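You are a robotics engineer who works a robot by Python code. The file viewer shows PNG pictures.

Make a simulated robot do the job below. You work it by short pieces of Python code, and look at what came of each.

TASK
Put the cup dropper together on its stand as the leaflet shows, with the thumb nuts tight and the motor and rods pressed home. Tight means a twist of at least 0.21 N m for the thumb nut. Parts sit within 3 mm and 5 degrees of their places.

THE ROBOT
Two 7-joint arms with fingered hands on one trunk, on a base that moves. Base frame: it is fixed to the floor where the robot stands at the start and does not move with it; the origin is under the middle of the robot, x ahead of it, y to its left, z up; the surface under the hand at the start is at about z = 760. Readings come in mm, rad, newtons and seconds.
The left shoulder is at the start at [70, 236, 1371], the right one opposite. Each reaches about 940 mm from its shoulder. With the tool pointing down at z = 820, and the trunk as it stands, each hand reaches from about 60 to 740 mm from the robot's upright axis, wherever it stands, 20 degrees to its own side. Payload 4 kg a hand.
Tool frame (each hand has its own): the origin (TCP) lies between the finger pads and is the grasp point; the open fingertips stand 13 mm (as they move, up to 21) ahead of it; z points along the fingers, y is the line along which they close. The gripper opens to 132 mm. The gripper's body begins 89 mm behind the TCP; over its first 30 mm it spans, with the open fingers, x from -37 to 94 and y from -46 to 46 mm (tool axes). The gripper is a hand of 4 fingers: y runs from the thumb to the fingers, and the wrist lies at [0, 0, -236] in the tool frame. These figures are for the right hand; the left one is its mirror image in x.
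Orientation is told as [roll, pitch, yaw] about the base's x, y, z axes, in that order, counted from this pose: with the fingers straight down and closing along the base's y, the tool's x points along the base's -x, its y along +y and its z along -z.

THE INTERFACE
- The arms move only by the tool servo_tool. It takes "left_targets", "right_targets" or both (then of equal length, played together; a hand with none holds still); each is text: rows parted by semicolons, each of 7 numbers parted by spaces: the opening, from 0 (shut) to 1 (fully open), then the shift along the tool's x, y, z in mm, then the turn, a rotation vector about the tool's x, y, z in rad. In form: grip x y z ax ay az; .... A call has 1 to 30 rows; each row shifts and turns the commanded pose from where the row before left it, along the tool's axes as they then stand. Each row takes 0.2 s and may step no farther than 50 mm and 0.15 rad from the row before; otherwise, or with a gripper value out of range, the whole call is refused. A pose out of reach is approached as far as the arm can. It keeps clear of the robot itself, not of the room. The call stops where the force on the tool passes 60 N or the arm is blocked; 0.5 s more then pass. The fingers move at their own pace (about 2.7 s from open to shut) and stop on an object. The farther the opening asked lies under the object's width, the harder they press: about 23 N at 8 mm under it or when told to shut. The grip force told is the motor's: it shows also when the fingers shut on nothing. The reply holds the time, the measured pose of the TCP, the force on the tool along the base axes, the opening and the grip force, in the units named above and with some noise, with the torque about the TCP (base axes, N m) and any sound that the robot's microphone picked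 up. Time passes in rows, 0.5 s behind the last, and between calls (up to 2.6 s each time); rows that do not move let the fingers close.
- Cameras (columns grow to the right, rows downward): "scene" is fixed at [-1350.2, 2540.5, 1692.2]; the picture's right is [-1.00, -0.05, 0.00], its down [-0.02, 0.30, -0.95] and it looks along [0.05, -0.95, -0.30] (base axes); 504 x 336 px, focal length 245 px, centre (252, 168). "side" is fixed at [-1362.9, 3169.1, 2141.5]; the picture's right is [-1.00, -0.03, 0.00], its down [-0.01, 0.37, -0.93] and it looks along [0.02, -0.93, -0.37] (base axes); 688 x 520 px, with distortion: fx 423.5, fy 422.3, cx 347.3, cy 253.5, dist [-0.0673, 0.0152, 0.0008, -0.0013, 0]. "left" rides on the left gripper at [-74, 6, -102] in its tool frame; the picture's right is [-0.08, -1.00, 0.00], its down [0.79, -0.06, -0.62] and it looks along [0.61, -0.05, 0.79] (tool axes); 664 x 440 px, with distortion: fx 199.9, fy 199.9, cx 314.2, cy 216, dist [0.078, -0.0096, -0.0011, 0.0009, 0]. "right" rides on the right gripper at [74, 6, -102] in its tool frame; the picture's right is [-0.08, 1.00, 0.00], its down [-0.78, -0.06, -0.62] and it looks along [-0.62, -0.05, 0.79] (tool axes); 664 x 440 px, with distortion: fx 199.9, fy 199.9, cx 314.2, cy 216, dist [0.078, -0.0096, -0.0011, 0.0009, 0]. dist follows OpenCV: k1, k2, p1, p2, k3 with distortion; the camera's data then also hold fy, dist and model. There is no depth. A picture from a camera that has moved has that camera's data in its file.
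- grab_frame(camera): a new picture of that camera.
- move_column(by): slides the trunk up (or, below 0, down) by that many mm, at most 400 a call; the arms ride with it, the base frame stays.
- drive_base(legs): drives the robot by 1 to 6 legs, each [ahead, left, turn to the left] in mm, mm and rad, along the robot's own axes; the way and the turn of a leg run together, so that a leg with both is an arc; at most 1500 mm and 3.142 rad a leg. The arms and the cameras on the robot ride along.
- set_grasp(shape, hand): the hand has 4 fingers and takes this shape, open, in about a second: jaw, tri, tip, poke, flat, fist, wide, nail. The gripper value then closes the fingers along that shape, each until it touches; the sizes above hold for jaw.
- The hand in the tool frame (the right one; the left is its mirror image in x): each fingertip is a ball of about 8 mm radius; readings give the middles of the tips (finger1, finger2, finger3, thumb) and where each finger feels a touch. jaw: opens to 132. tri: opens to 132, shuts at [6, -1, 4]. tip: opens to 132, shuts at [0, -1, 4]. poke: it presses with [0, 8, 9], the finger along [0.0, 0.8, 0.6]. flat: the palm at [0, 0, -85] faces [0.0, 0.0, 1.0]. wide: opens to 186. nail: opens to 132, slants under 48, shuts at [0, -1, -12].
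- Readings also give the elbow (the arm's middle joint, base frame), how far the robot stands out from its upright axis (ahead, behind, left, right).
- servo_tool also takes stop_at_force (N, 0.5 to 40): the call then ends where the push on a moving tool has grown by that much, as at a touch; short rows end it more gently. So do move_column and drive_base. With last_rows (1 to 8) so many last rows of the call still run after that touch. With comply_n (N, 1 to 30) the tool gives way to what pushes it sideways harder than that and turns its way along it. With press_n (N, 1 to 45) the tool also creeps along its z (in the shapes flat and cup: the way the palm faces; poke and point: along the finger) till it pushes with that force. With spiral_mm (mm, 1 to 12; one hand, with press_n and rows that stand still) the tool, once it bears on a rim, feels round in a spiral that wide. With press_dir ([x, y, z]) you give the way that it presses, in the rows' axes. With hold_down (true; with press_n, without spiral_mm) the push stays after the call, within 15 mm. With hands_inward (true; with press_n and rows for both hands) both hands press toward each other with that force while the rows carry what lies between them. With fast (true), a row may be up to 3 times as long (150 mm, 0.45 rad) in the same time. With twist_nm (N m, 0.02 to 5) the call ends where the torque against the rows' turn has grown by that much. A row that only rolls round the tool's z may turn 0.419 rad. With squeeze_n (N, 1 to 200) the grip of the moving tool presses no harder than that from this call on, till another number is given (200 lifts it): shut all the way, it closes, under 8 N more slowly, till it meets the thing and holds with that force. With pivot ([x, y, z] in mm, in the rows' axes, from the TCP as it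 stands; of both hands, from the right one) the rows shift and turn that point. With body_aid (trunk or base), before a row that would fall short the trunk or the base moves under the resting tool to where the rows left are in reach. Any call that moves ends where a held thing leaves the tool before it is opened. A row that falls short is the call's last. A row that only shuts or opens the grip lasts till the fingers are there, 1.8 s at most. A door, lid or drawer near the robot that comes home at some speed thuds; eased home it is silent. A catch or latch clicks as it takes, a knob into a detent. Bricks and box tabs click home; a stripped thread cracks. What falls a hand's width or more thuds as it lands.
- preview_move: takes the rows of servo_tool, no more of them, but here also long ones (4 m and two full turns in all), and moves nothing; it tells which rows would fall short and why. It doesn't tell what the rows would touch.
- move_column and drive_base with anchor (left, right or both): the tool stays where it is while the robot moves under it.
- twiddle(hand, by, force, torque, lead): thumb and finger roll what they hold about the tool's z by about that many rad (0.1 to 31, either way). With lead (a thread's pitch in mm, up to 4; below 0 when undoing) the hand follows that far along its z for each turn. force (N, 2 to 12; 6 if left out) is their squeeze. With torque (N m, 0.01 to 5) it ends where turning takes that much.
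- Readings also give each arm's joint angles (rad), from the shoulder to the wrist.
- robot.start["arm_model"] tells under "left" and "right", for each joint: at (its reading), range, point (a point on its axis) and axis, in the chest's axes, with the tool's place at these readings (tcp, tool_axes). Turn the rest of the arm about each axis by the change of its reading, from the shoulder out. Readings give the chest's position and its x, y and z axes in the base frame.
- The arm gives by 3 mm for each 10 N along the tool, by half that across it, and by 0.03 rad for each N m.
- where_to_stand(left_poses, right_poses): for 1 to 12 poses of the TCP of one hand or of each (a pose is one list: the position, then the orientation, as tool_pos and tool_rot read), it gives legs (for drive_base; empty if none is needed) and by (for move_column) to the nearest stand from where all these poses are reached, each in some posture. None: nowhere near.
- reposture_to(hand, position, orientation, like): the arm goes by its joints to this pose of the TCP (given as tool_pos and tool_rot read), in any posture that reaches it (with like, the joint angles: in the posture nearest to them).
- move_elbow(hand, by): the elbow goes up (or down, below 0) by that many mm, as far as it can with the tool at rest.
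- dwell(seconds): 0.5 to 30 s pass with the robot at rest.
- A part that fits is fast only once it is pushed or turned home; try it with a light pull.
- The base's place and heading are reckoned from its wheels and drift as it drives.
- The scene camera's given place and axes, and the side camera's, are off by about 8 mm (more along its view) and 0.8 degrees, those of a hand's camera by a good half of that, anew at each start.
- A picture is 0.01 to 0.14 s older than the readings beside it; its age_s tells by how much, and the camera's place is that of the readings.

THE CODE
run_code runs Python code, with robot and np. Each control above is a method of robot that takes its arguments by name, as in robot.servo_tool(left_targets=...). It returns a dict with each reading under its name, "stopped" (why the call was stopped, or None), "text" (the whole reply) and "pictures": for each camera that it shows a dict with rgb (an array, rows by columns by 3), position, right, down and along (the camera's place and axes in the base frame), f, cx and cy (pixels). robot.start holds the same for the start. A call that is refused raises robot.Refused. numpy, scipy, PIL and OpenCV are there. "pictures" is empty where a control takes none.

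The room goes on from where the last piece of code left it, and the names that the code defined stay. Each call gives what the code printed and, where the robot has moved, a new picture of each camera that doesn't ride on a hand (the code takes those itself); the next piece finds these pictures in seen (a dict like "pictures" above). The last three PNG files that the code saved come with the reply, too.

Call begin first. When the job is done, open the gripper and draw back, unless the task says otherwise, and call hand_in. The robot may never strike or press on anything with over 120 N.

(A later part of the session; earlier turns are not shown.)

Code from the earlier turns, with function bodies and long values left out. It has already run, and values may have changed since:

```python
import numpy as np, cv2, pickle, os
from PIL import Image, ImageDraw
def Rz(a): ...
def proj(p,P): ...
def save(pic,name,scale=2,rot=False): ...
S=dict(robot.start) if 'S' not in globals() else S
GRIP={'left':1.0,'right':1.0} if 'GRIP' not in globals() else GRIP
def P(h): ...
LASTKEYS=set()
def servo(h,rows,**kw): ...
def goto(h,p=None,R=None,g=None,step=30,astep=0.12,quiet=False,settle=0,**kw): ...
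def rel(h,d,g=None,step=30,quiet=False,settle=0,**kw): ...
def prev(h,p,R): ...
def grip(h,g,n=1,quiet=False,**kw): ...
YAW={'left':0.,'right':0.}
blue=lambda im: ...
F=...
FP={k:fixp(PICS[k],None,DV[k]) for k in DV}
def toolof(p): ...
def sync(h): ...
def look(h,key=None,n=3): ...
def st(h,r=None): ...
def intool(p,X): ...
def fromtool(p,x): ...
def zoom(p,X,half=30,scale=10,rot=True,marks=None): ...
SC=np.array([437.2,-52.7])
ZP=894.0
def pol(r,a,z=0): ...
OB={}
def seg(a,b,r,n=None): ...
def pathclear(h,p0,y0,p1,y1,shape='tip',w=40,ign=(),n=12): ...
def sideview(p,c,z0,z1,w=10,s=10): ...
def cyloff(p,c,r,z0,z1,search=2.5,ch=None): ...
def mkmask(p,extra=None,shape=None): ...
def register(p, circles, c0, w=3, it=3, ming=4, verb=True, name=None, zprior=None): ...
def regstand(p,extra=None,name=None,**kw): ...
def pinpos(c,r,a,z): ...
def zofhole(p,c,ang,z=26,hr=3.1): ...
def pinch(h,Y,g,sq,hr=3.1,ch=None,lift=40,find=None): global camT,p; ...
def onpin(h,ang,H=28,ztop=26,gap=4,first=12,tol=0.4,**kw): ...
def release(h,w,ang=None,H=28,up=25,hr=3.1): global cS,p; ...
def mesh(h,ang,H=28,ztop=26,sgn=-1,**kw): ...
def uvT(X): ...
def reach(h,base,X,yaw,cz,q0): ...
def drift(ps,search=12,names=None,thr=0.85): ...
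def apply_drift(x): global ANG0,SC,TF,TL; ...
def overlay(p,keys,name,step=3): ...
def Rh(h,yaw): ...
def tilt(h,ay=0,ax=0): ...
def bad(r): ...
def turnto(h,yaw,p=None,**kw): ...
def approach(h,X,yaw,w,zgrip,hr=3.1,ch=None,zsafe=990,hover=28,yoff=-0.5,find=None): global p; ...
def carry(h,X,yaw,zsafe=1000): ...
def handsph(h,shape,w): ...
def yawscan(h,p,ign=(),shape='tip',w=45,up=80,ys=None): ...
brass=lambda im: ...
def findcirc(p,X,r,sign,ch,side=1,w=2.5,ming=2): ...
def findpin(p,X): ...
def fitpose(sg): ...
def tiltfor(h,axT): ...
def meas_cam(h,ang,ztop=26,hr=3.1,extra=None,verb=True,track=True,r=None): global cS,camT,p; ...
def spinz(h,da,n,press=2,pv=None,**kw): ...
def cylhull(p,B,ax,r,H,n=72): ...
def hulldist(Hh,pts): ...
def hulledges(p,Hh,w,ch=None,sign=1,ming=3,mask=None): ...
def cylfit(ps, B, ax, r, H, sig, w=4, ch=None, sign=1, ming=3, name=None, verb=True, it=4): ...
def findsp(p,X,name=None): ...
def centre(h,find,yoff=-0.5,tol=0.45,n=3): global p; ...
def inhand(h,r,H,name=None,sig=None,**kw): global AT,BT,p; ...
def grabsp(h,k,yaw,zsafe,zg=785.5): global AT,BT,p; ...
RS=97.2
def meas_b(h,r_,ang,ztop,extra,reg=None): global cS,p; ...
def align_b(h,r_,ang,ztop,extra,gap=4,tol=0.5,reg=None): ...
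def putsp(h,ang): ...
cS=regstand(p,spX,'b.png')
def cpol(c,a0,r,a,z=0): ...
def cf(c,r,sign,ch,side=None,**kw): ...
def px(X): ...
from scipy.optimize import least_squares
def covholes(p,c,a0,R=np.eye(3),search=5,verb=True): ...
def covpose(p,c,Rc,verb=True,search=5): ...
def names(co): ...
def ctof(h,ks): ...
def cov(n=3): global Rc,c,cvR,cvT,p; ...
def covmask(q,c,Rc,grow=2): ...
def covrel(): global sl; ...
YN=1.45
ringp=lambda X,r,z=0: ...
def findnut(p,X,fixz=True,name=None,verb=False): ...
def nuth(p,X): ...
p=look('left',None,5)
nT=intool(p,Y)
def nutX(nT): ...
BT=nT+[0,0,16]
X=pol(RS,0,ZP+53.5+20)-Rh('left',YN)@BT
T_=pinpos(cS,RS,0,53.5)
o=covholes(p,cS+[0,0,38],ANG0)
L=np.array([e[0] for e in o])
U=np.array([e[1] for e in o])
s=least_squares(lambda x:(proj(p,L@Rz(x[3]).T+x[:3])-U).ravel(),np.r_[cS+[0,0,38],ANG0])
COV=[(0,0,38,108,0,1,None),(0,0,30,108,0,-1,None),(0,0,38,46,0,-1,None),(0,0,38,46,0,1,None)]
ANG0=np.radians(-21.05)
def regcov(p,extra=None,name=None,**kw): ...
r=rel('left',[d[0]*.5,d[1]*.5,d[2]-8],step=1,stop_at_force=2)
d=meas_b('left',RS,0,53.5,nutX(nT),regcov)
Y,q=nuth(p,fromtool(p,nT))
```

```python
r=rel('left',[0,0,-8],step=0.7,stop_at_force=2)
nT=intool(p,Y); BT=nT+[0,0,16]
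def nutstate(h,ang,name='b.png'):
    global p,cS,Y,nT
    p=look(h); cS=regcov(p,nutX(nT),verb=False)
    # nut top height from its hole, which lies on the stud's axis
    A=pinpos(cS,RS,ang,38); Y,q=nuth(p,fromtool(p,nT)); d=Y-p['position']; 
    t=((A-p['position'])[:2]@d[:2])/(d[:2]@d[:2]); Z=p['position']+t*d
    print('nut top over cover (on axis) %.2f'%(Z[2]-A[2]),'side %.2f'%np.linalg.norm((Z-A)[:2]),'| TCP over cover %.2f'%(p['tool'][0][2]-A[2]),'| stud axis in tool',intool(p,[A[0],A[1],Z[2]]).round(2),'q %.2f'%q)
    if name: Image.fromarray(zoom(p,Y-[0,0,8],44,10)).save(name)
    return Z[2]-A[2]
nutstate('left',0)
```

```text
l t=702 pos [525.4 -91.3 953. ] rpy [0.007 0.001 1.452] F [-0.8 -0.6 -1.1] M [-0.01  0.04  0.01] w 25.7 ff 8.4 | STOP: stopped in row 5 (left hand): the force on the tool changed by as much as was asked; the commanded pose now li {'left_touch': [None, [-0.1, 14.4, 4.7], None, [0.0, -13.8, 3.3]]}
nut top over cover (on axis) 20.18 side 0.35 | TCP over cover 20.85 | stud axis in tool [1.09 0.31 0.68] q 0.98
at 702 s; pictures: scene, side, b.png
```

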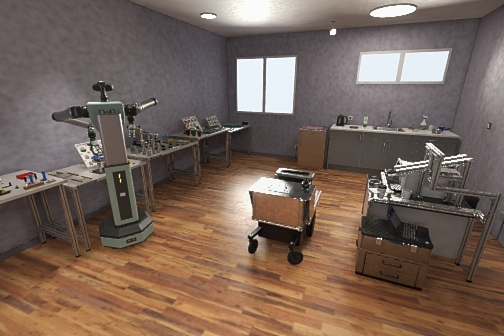

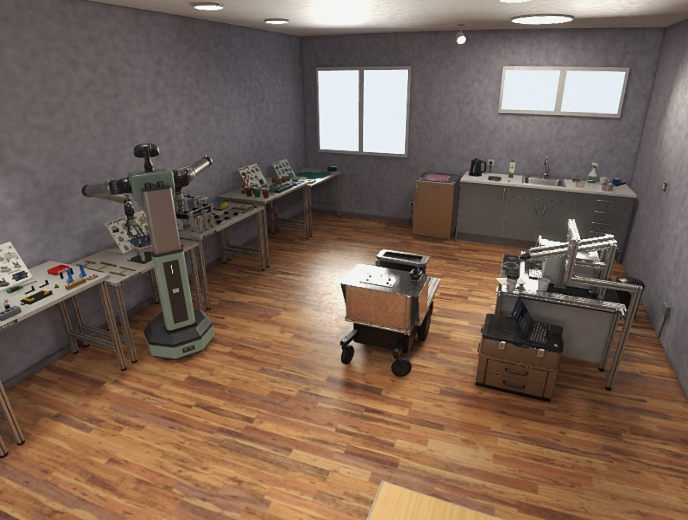

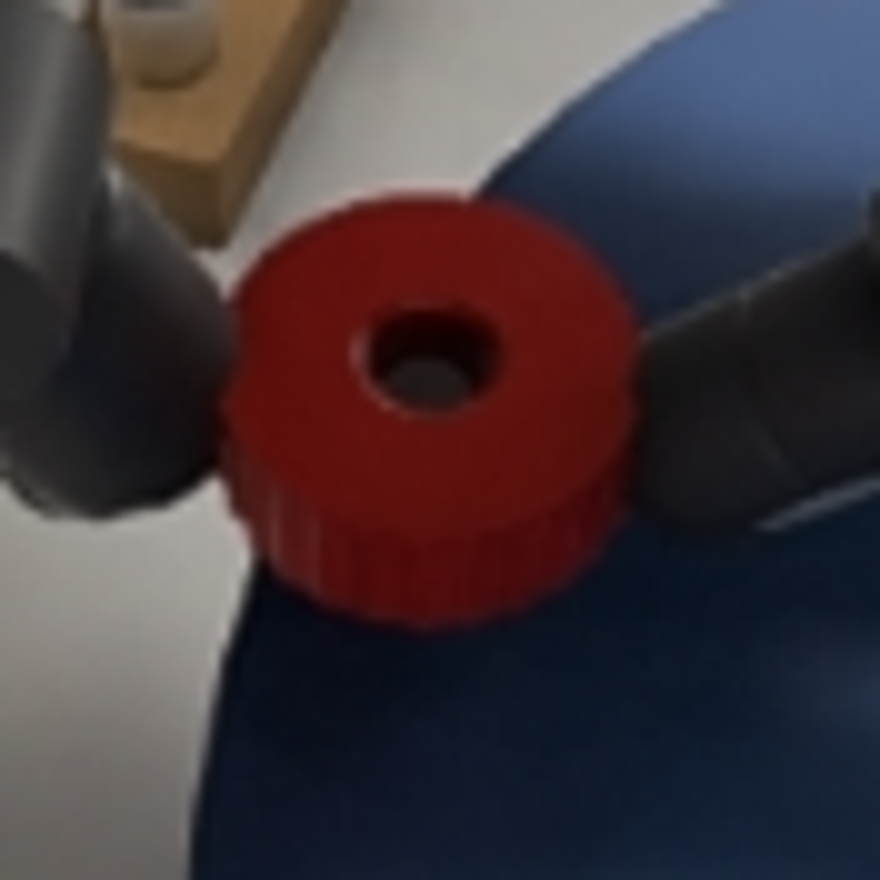

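```python
servo('left',[[GRIP['left'],0.8,0.3,0,0,0,0],[GRIP['left'],0,0,0,0,0,0]])
def twid(h,**kw):
    r=robot.twiddle(hand=h,**kw); S.update(r)
    print('\n'.join(l for l in r['text'].split('\n') if not l.startswith(('right' if h=='left' else 'left','chest','stands','robot x','trunk',h+'_joint',h+'_elbow',h+'_shape',h+' joints'))))
    GRIP[h]=S[h+'_gripper_width']/132
    return r
r=twid('left',by=8,lead=1.25,torque=0.3)
nutstate('left',0)
```

```text
t: 733.1
left_tool_pos: [526.3, -93.2, 950.7]
left_tool_rot: [-0.002, 0.011, -0.268]
left_wrist_force: [0.5, 0.3, -0.7]
left_mean force: [-0.29, 0.06, -0.32]
left_moment: [0.02, 0.0, 0.0]
left_gripper_width: 36.1
left_finger_force: 0.1
left_fingertips: [[-23.1, 101.6, -12.1], [-0.2, 25.2, 5.3], [23.0, 102.3, -11.6], [0.1, -27.6, 2.6]]
fingers rolled: 7.994
strokes: 4
nut top over cover (on axis) 19.35 side 0.23 | TCP over cover 19.56 | stud axis in tool [-0.08 -0.46  0.21] q 0.94
at 733 s; pictures: scene, side, b.png
```

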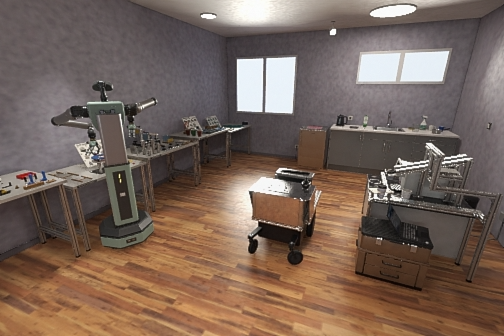

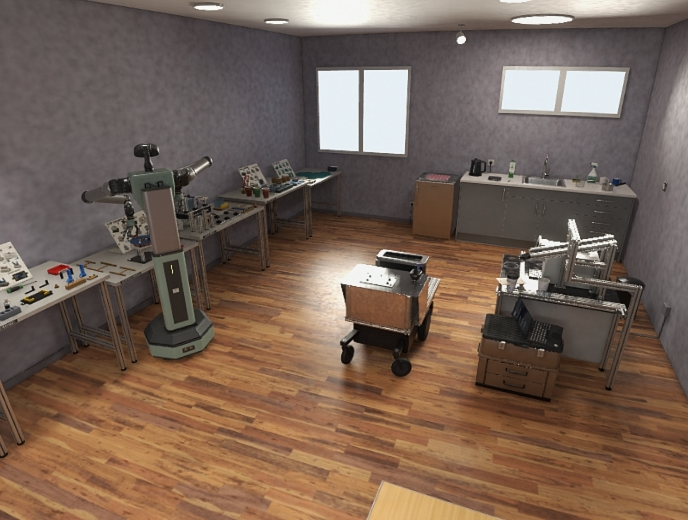

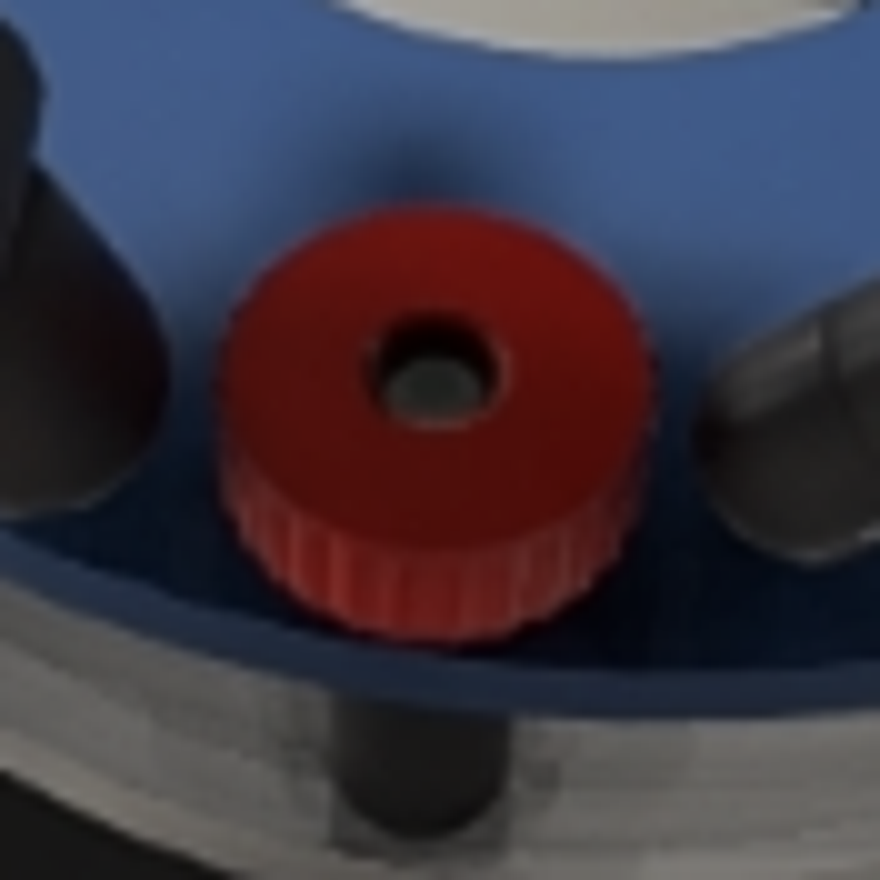

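```python
print(S['left_joint angles'])
r=twid('left',by=12,lead=1.25,torque=0.3)
nutstate('left',0); print(S['left_joint angles'])
```

```text
[1.218, 0.679, -1.768, 2.066, -1.314, -0.436, -1.108]
t: 783.7
left_tool_pos: [524.9, -93.8, 947.4]
left_tool_rot: [0.004, 0.011, 0.294]
left_wrist_force: [-0.7, 0.0, 0.8]
left_mean force: [-0.16, 0.11, -0.32]
left_moment: [0.0, -0.02, 0.01]
left_gripper_width: 33.7
left_finger_force: 0.0
left_fingertips: [[-22.9, 102.5, -11.2], [-0.2, 25.2, 5.3], [23.0, 102.3, -11.6], [0.4, -26.5, 4.3]]
fingers rolled: 12.008
strokes: 6
nut top over cover (on axis) 18.01 side 0.70 | TCP over cover 16.56 | stud axis in tool [ 0.88  0.08 -1.45] q 0.37
[1.04, 0.693, -1.548, 2.04, -1.452, -0.499, -0.593]
at 784 s; pictures: scene, side, b.png
```

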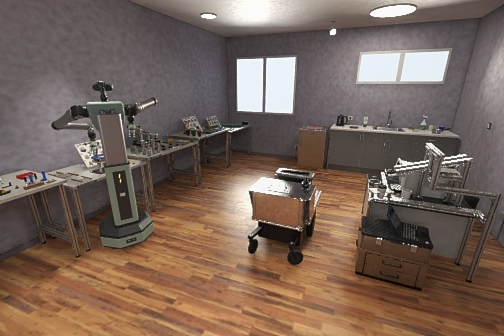

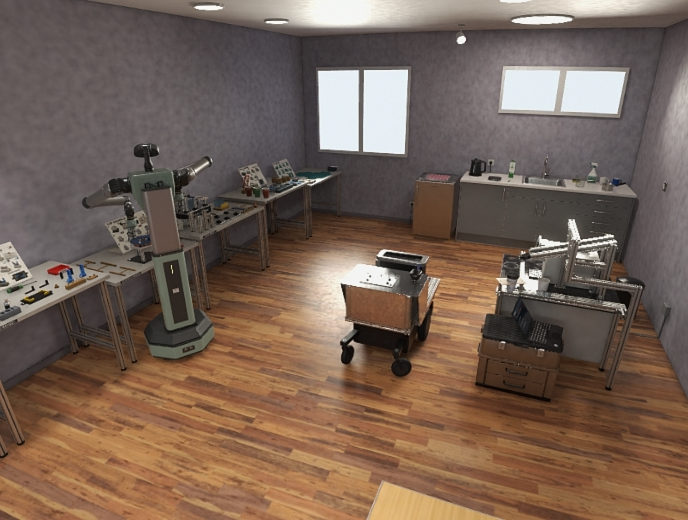

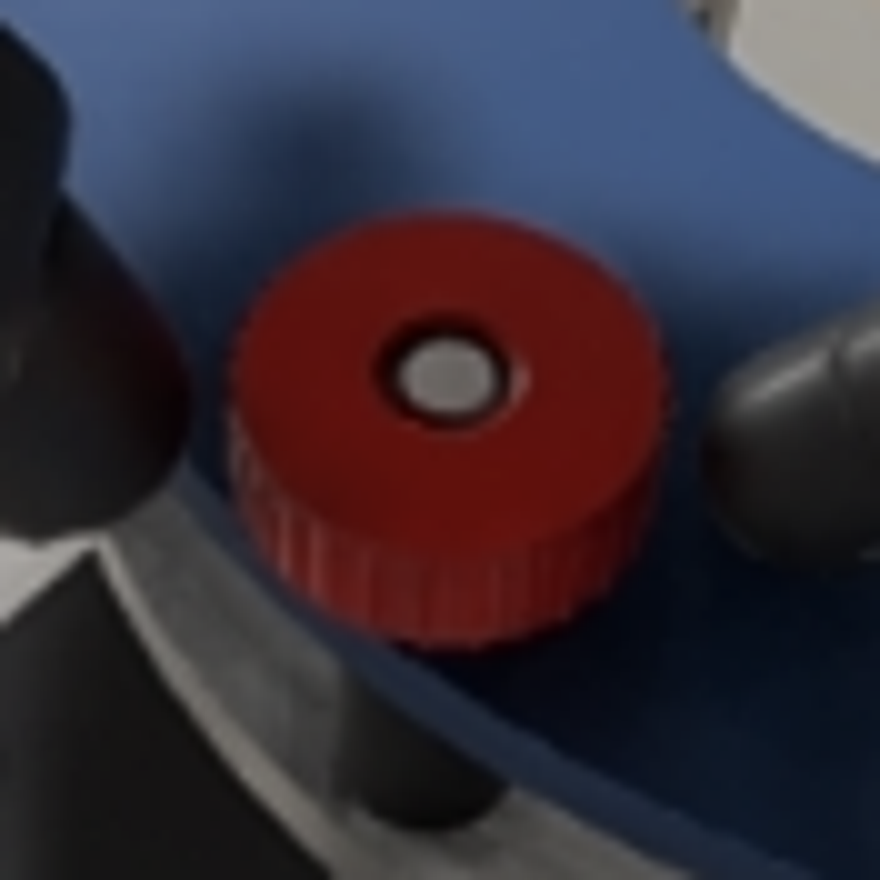

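```python
r=twid('left',by=6,lead=1.25,torque=0.3)
nutstate('left',0); print(S['left_joint angles'])
```

```text
t: 813.3
left_tool_pos: [523.9, -92.9, 947.1]
left_tool_rot: [0.008, 0.013, 0.578]
left_wrist_force: [0.2, -0.6, -0.2]
left_mean force: [-0.53, -0.33, 0.64]
left_moment: [0.01, 0.02, 0.0]
left_gripper_width: 35.0
left_finger_force: 0.1
left_fingertips: [[-22.7, 96.9, -6.9], [0.1, 26.2, 5.1], [23.5, 96.9, -8.0], [0.4, -26.2, 3.4]]
fingers rolled: 6.004
strokes: 4
nut top over cover (on axis) 16.61 side 0.34 | TCP over cover 14.80 | stud axis in tool [-0.74  0.53 -1.82] q 0.39
[1.023, 0.693, -1.531, 2.033, -1.457, -0.504, -0.318]
at 813 s; pictures: scene, side, b.png
```

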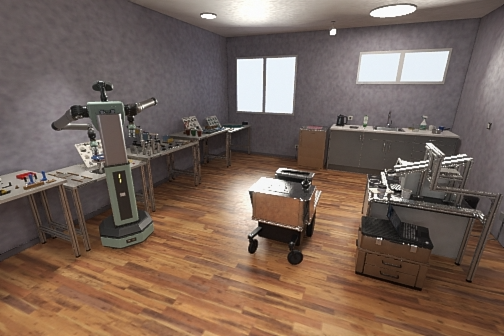

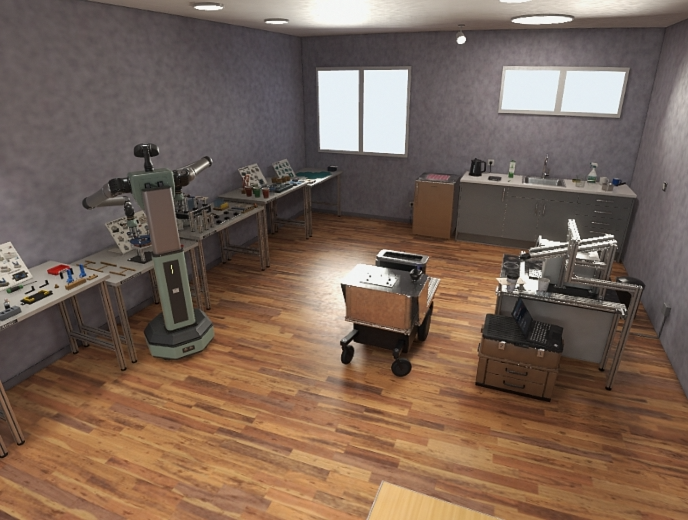

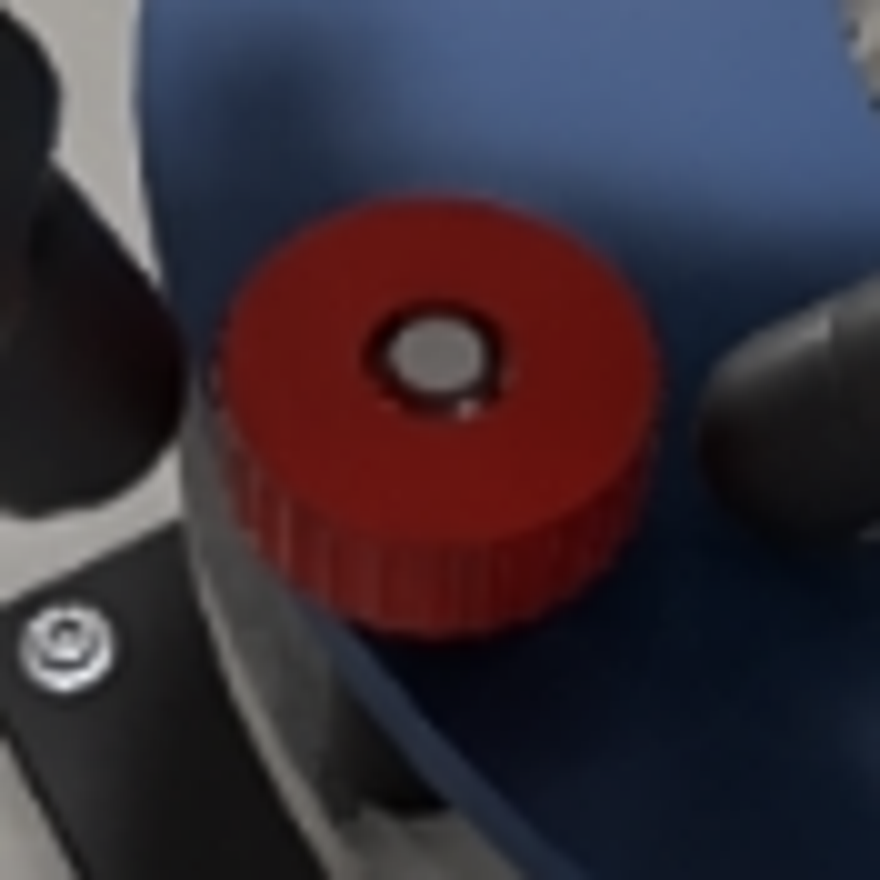

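```python
def recentre(h,ang,zt=16.8):
    global p,cS
    p=look(h); cS=regcov(p,nutX(nT),verb=False); A=pinpos(cS,RS,ang,38+zt); d=A-fromtool(p,[0,-0.3,0]); print('recentre',d.round(2))
    if np.linalg.norm(d)>0.6: rel(h,d,quiet=True,settle=2)
def mz(h,t=0.6):
    ms=[]
    for i in range(4):
        r=servo(h,[[GRIP[h],0,0,0,0,0,0]]); ms.append(S[h+'_moment'])
    return np.mean(ms,0)
recentre('left',0)
grip('left',0.1,2,squeeze_n=200); print('Mz0',mz('left'))
r=servo('left',[[GRIP['left'],0,0,0,0,0,0.06]]*25,twist_nm=0.3); st('left'); print(r['stopped'])
```

```text
recentre [0.19 1.1  2.  ]
l t=816 pos [525.4 -92.4 948.3] rpy [0.008 0.013 0.58 ] F [ 0.4 -0.6  0.3] M [0.02 0.   0.02] w 24.6 ff 24.0  {'left_touch': [None, [-0.1, 13.3, 4.0], None, [0.0, -14.0, 1.9]], 'left_mean force': [0.36, -0.53, 0.0]}
Mz0 [ 0.03  -0.007  0.01 ]
l t=821 pos [525.7 -92.7 948.4] rpy [ 0.006  0.023 -0.086] F [ 1.  -2.   0.3] M [0.04 0.02 0.19] w 24.1 ff 23.5 | STOP: stopped in row 13 (left hand): the torque grew by the amount asked; the commanded pose is now the measured one {'left_touch': [None, [-1.2, 13.9, 4.8], None, [1.4, -13.5, 2.3]]}
stopped in row 13 (left hand): the torque grew by the amount asked; the commanded pose is now the measured one
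at 821 s; pictures: scene, side
```

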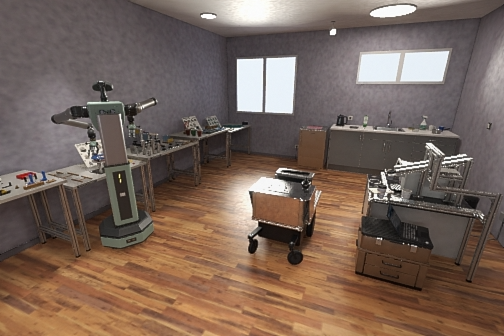

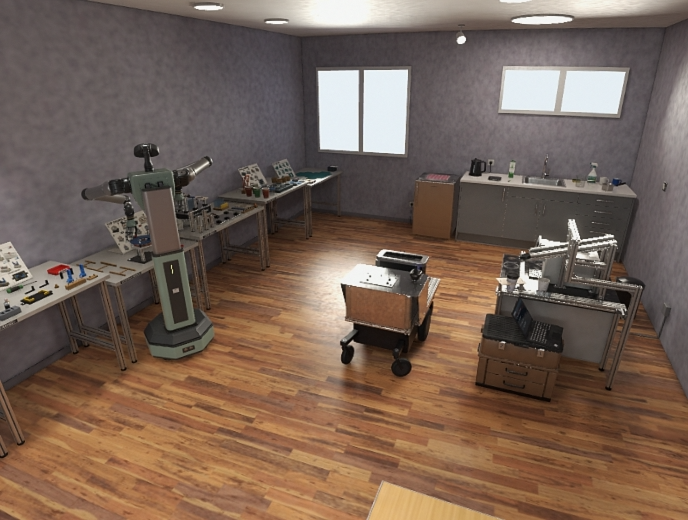

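```python
def snug(h,goal=0.3,step=0.02,n=14):
    for i in range(n):
        m=mz(h); print('yaw %.3f Mz %.3f'%(S[h+'_tool_rot'][2],m[2]),S[h+'_wrist_force'],[k for k in S if 'sound' in k and k in LASTKEYS])
        if m[2]>=goal: break
        r=servo(h,[[GRIP[h],0,0,0,0,0,step]])
    return m[2]
snug('left')
```

```text
yaw -0.086 Mz 0.217 [0.0, -1.0, 0.3] []
yaw -0.102 Mz 0.258 [1.3, -1.6, -0.1] []
yaw -0.116 Mz 0.345 [-0.4, -2.5, -1.6] []
at 826 s; pictures: scene, side
```

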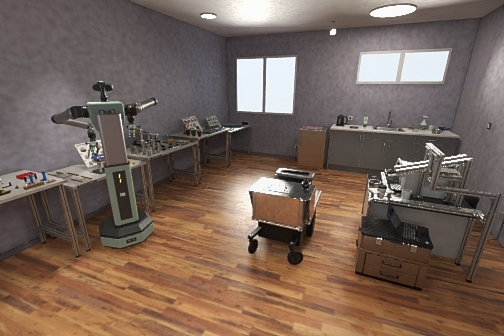

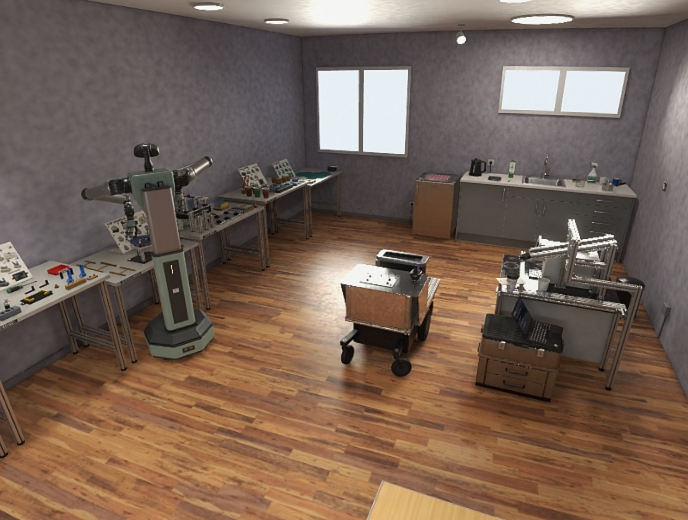

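```python
grip('left',44/132,3); nutstate('left',0)
sync('left'); r=rel('left',[0,0,50],step=10); YAW['left']=S['left_tool_rot'][2]
r=turnto('left',0.3,[660,120,1020],quiet=True); st('left')
def nutob(X):
    return np.vstack([ringp(X,r_,z) for r_,z in((14.5,0),(14.5,-5),(14.5,-10),(7,0))])
OB['n3']=nutob(pol(RS,0,ZP+38+16)); F.pop('n3')
N1=np.array(F['n1'][0]); N2=np.array(F['n2'][0])
yawscan('right',N1+[0,0,1],ign=('n1',),w=46,up=200,ys=np.arange(-2.6,3.3,0.4))
yawscan('right',N2+[0,0,1],ign=('n2',),w=46,up=200,ys=np.arange(-2.6,3.3,0.4))
print(S['right_joint angles'],P('right'),YAW)
```

```text
l t=828 pos [524.7 -92.3 948.7] rpy [ 0.003  0.019 -0.129] F [ 0.7 -0.5  0.5] M [-0.01 -0.01 -0.01] w 45.2 ff 0.0  {'left_mean force': [0.34, -0.73, -0.11]}
nut top over cover (on axis) 16.20 side 0.58 | TCP over cover 17.47 | stud axis in tool [-0.37 -0.87  1.26] q 0.53
l t=829 pos [526.2 -92.3 998.2] rpy [ 0.003  0.019 -0.129] F [0.5 0.9 0.2] M [0.01 0.03 0.01] w 45.2 ff 0.0  
l t=831 pos [ 659.7  121.3 1019.5] rpy [-0.004  0.005  0.298] F [-0.3  0.  -0.3] M [0.03 0.03 0.03] w 45.2 ff 0.1  
-2.60:(-9.2, 'plate')  -2.20:(-11.5, 'plate')  -1.80:(-8.1, 'plate')  -1.40:(-7.5, 'plate')  -1.00:(-8.0, 'leg2')  -0.60:(-7.0, 'plate')  -0.20:(-7.2, 'plate')  0.20:(20.8, 'plate')  0.60:(40.0, 'cover')  1.00:(40.0, 'cover')  1.40:(35.8, 'plate')  1.80:(34.0, 'plate')  2.20:(20.3, 'n2')  2.60:(23.0, 'n2')  3.00:(20.2, 'n2')  
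-2.60:(5.5, 'yellow')  -2.20:(5.7, 'yellow')  -1.80:(3.8, 'yellow')  -1.40:(18.0, 'yellow')  -1.00:(23.6, 'n1')  -0.60:(19.5, 'n1')  -0.20:(17.2, 'n1')  0.20:(48.0, 'n1')  0.60:(48.5, 'yellow')  1.00:(44.8, 'yellow')  1.40:(48.6, 'yellow')  1.80:(59.1, 'yellow')  2.20:(73.5, 'yellow')  2.60:(71.4, 'n1')  3.00:(48.0, 'yellow')  
[1.969, 0.967, -2.155, 2.327, -1.237, -0.009, 0.049] [ 199.  -348.2 1100.8] {'left': 0.3, 'right': 0.3}
at 831 s; pictures: scene, side, b.png
```

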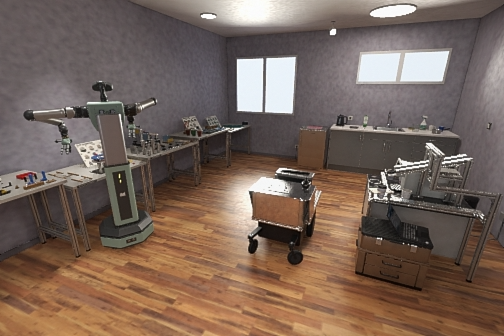

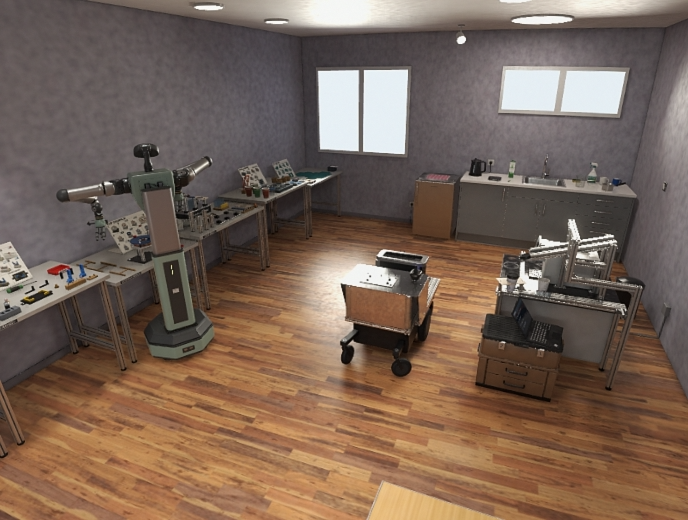

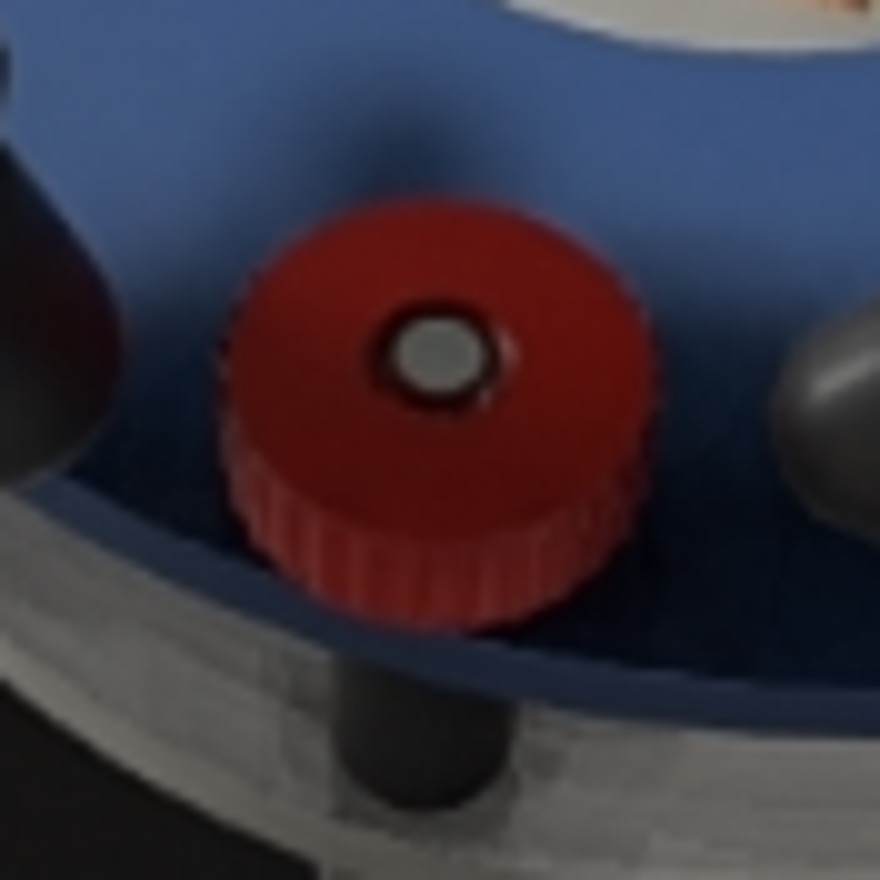

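```python
YN=0.9; GRIP['right']=46/132
sync('right'); r=turnto('right',YN,[280,-235,960],quiet=True)
r=robot.move_column(by=-80); S.update(r); sync('right')
prev('right',N1+[0,0,1],Rh('right',YN)); print(S['right_joint angles'])
r=goto('right',N1+[0,0,35],Rh('right',YN),step=12,settle=1,stop_at_force=4)
p=look('right','n1a',4); Y,q=nuth(p,N1); print(Y,q); save(p,'a.png',rot=True)
```

```text
every row is in reach
right fingertips at the last pose, as now bent (base frame): [[203.0, -152.0, 787.0], [274.0, -179.0, 771.0], [232.0, -116.0, 788.0], [323.0, -218.0, 773.0]]
[1.566, 0.45, -2.203, 2.168, -1.026, -0.346, -0.222]
r t=838 pos [ 297.  -196.8  811.5] rpy [0.003 0.002 0.899] F [-0.2  0.1 -0.2] M [0.04 0.01 0.01] w 46.3 ff 0.2  
[ 298.478 -198.242  774.596] 0.9853703
at 838 s; pictures: scene, side, a.png
```

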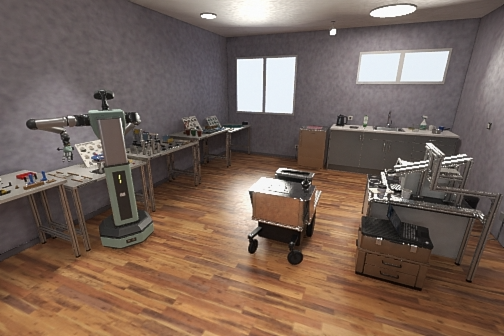

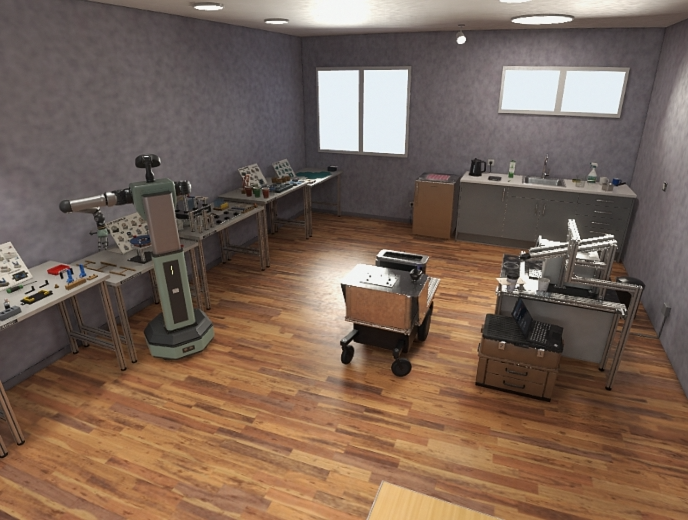

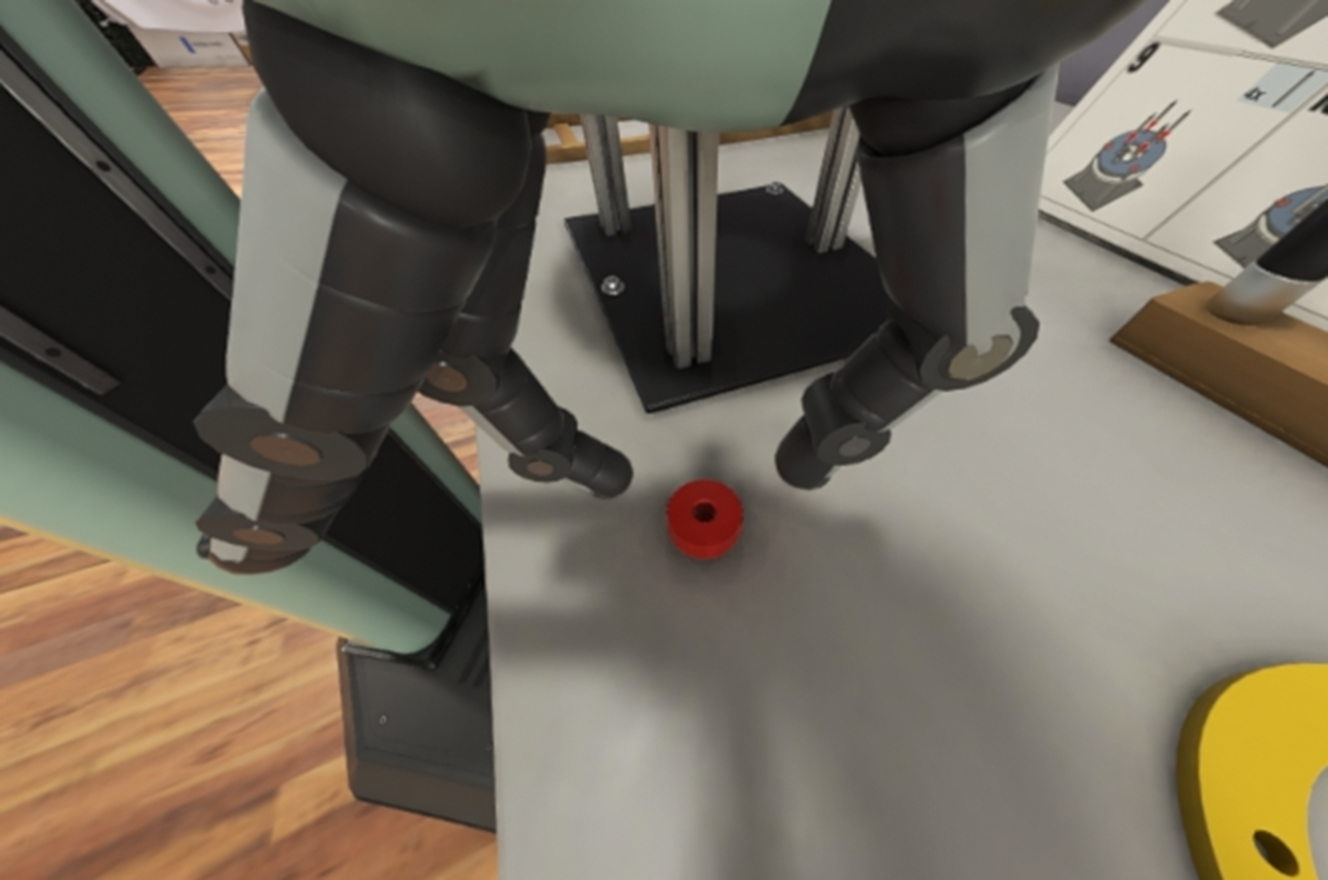

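```python
def picknut(h,Y):
    global p,nT,BT
    d=Y-fromtool(p,[0,-0.5,4.5]); d[2]=0
    r=rel(h,d+[0,0,Y[2]+5-P(h)[2]],step=6,stop_at_force=3,settle=1,quiet=True)
    p=look(h); Y,q=nuth(p,Y); d=Y-fromtool(p,[0,-0.5,4.5]); d[2]=-9; print('d',d.round(2),q)
    r=rel(h,d,step=0.8,stop_at_force=1.5)
    if not r['stopped']: raise RuntimeError('no touch')
    p=look(h); Y,q=nuth(p,fromtool(p,[0,-0.5,14.2-16])); print('in tool',intool(p,Y).round(2),'world',Y.round(1),q)
    d=Y-fromtool(p,[0,-0.5,4.5]); d[2]=2.2
    r=rel(h,d,settle=2,quiet=True); p=look(h); Y,q=nuth(p,Y); print(intool(p,Y).round(2),q)
    if abs(intool(p,Y)[0])>0.9:
        d=Y-fromtool(p,[0,-0.5,4.5]); d[2]=0; rel(h,d*.8,settle=2,quiet=True); p=look(h); Y,q=nuth(p,Y); print(intool(p,Y).round(2),q)
    grip(h,0.1,2,squeeze_n=8)
    p=look(h); Y,q=nuth(p,Y); nT=intool(p,Y); print('gripped',nT.round(2),q)
    r=rel(h,[0,0,30],step=6,settle=1)
    p=look(h,None,5); Y,q=nuth(p,fromtool(p,nT)); nT=intool(p,Y); BT=nT+[0,0,16]; print('lifted',nT.round(2),q)
    Image.fromarray(zoom(p,Y-[0,0,5],36,12,marks=np.vstack([ringp(Y,14.5),ringp(Y,14.5,-10)[::2],ringp(Y,4.3)[::3]]))).save('b.png')
picknut('right',Y)
```

```text
d [ 0.29  1.13 -9.  ] 0.97962016
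r t=843 pos [ 298.9 -196.6  774.8] rpy [0.003 0.002 0.899] F [-0.2 -1.2  0.9] M [ 0.01 -0.02  0.02] w 46.5 ff 0.0 | STOP: stopped in row 11 (right hand): the force on the tool changed by as much as was asked; the commanded pose now  {'right_touch': [None, None, None, [-0.6, -37.4, 14.3]]}
in tool [ 1.33  0.69 -1.8 ] world [ 296.9 -198.3  775.9] 0.98752
[ 0.54 -0.89 -0.25] 0.9815835
r t=845 pos [ 298.1 -197.9  776. ] rpy [0.003 0.002 0.899] F [-0.3 -0.3 -0.6] M [-0.01 -0.04 -0.01] w 25.5 ff 7.5  {'right_touch': [None, [0.1, 14.8, 5.4], None, [0.3, -14.5, 3.1]], 'right_mean force': [-0.08, 0.06, -0.18]}
gripped [ 0.03 -0.17 -0.35] 0.9834876
r t=846 pos [ 296.3 -199.1  806.2] rpy [0.002 0.002 0.896] F [-0.1  0.3  0.5] M [-0.01 -0.02  0.03] w 24.7 ff 7.7  {'right_touch': [None, [0.3, 13.3, 4.4], None, [-0.1, -14.1, 3.6]]}
lifted [ 0.2  -0.21 -0.35] 0.9759513
at 846 s; pictures: scene, side, b.png
```

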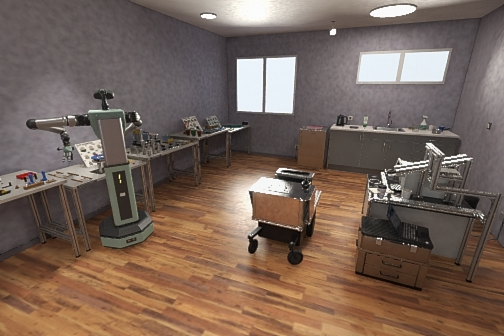

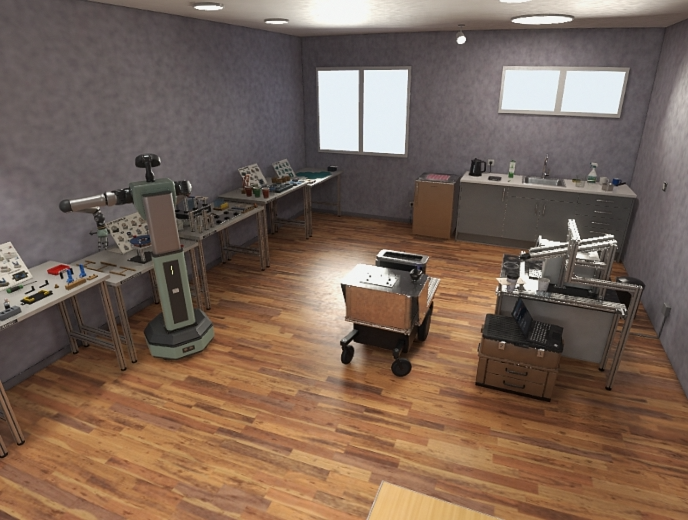

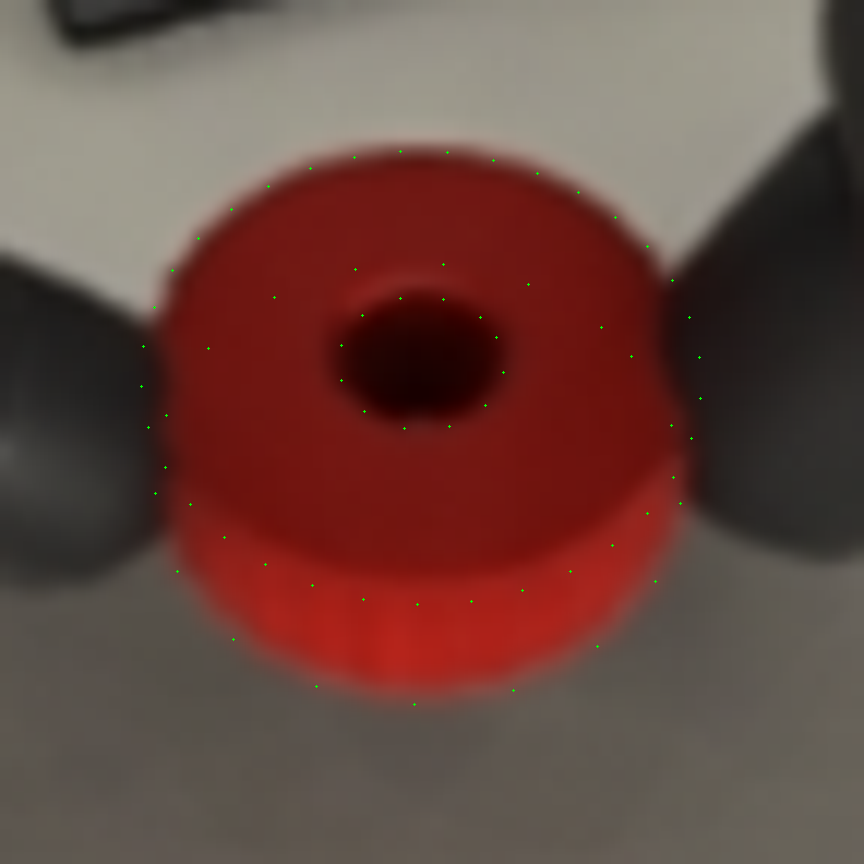

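```python
BT=np.array([0.5,-0.3,15.7])
sync('right'); r=goto('right',[285,-225,900],step=20,quiet=True)
r=robot.move_column(by=80); S.update(r); sync('right')
YN=0.9
X=pol(RS,240,ZP+53.5+16)-Rh('right',YN)@BT; print(X); prev('right',X,Rh('right',YN)); prev('right',X-[0,0,36],Rh('right',YN))
r=goto('right',[X[0],X[1],990],Rh('right',YN),step=20,quiet=True); sync('right'); r=goto('right',X,Rh('right',YN),step=8,settle=1)
print(S['right_joint angles'],S['right_elbow'])
d=meas_b('right',RS,240,53.5,nutX(nT),regcov); regcov(p,nutX(nT),name='a.png')
T_=pinpos(cS,RS,240,53.5)
Image.fromarray(zoom(p,T_,40,11,marks=np.vstack([ringp(T_,3)[::3],ringp(T_,4.6,-15.5)[::3],fromtool(p,nT)]))).save('b.png')
```

```text
[ 356.973 -118.549  979.2  ]
every row is in reach
right fingertips at the last pose, as now bent (base frame): [[282.0, -88.0, 976.0], [342.0, -105.0, 976.0], [309.0, -51.0, 977.0], [373.0, -130.0, 978.0]]
every row is in reach
right fingertips at the last pose, as now bent (base frame): [[282.0, -87.0, 940.0], [342.0, -105.0, 940.0], [310.0, -51.0, 941.0], [373.0, -130.0, 942.0]]
r t=852 pos [ 357.6 -118.6  978.5] rpy [-0.001 -0.002  0.9  ] F [-0.3 -0.8  0.4] M [ 0.03  0.01 -0.01] w 24.6 ff 8.0  {'right_touch': [None, [0.0, 14.1, 5.6], None, [-0.8, -13.9, 2.9]]}
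[1.464, 0.068, -2.004, 2.093, -1.232, -0.312, 0.152] [242.3, -361.0, 1389.4]
target - bottom [  1.08   0.54 -17.05] c [433.  -57.9 893.2] rpy [-0.    -0.001  0.899]
reg [433.03 -57.87 893.16] n [70, 57, 9, 46] med 0.21
at 852 s; pictures: scene, side, a.png, b.png
```

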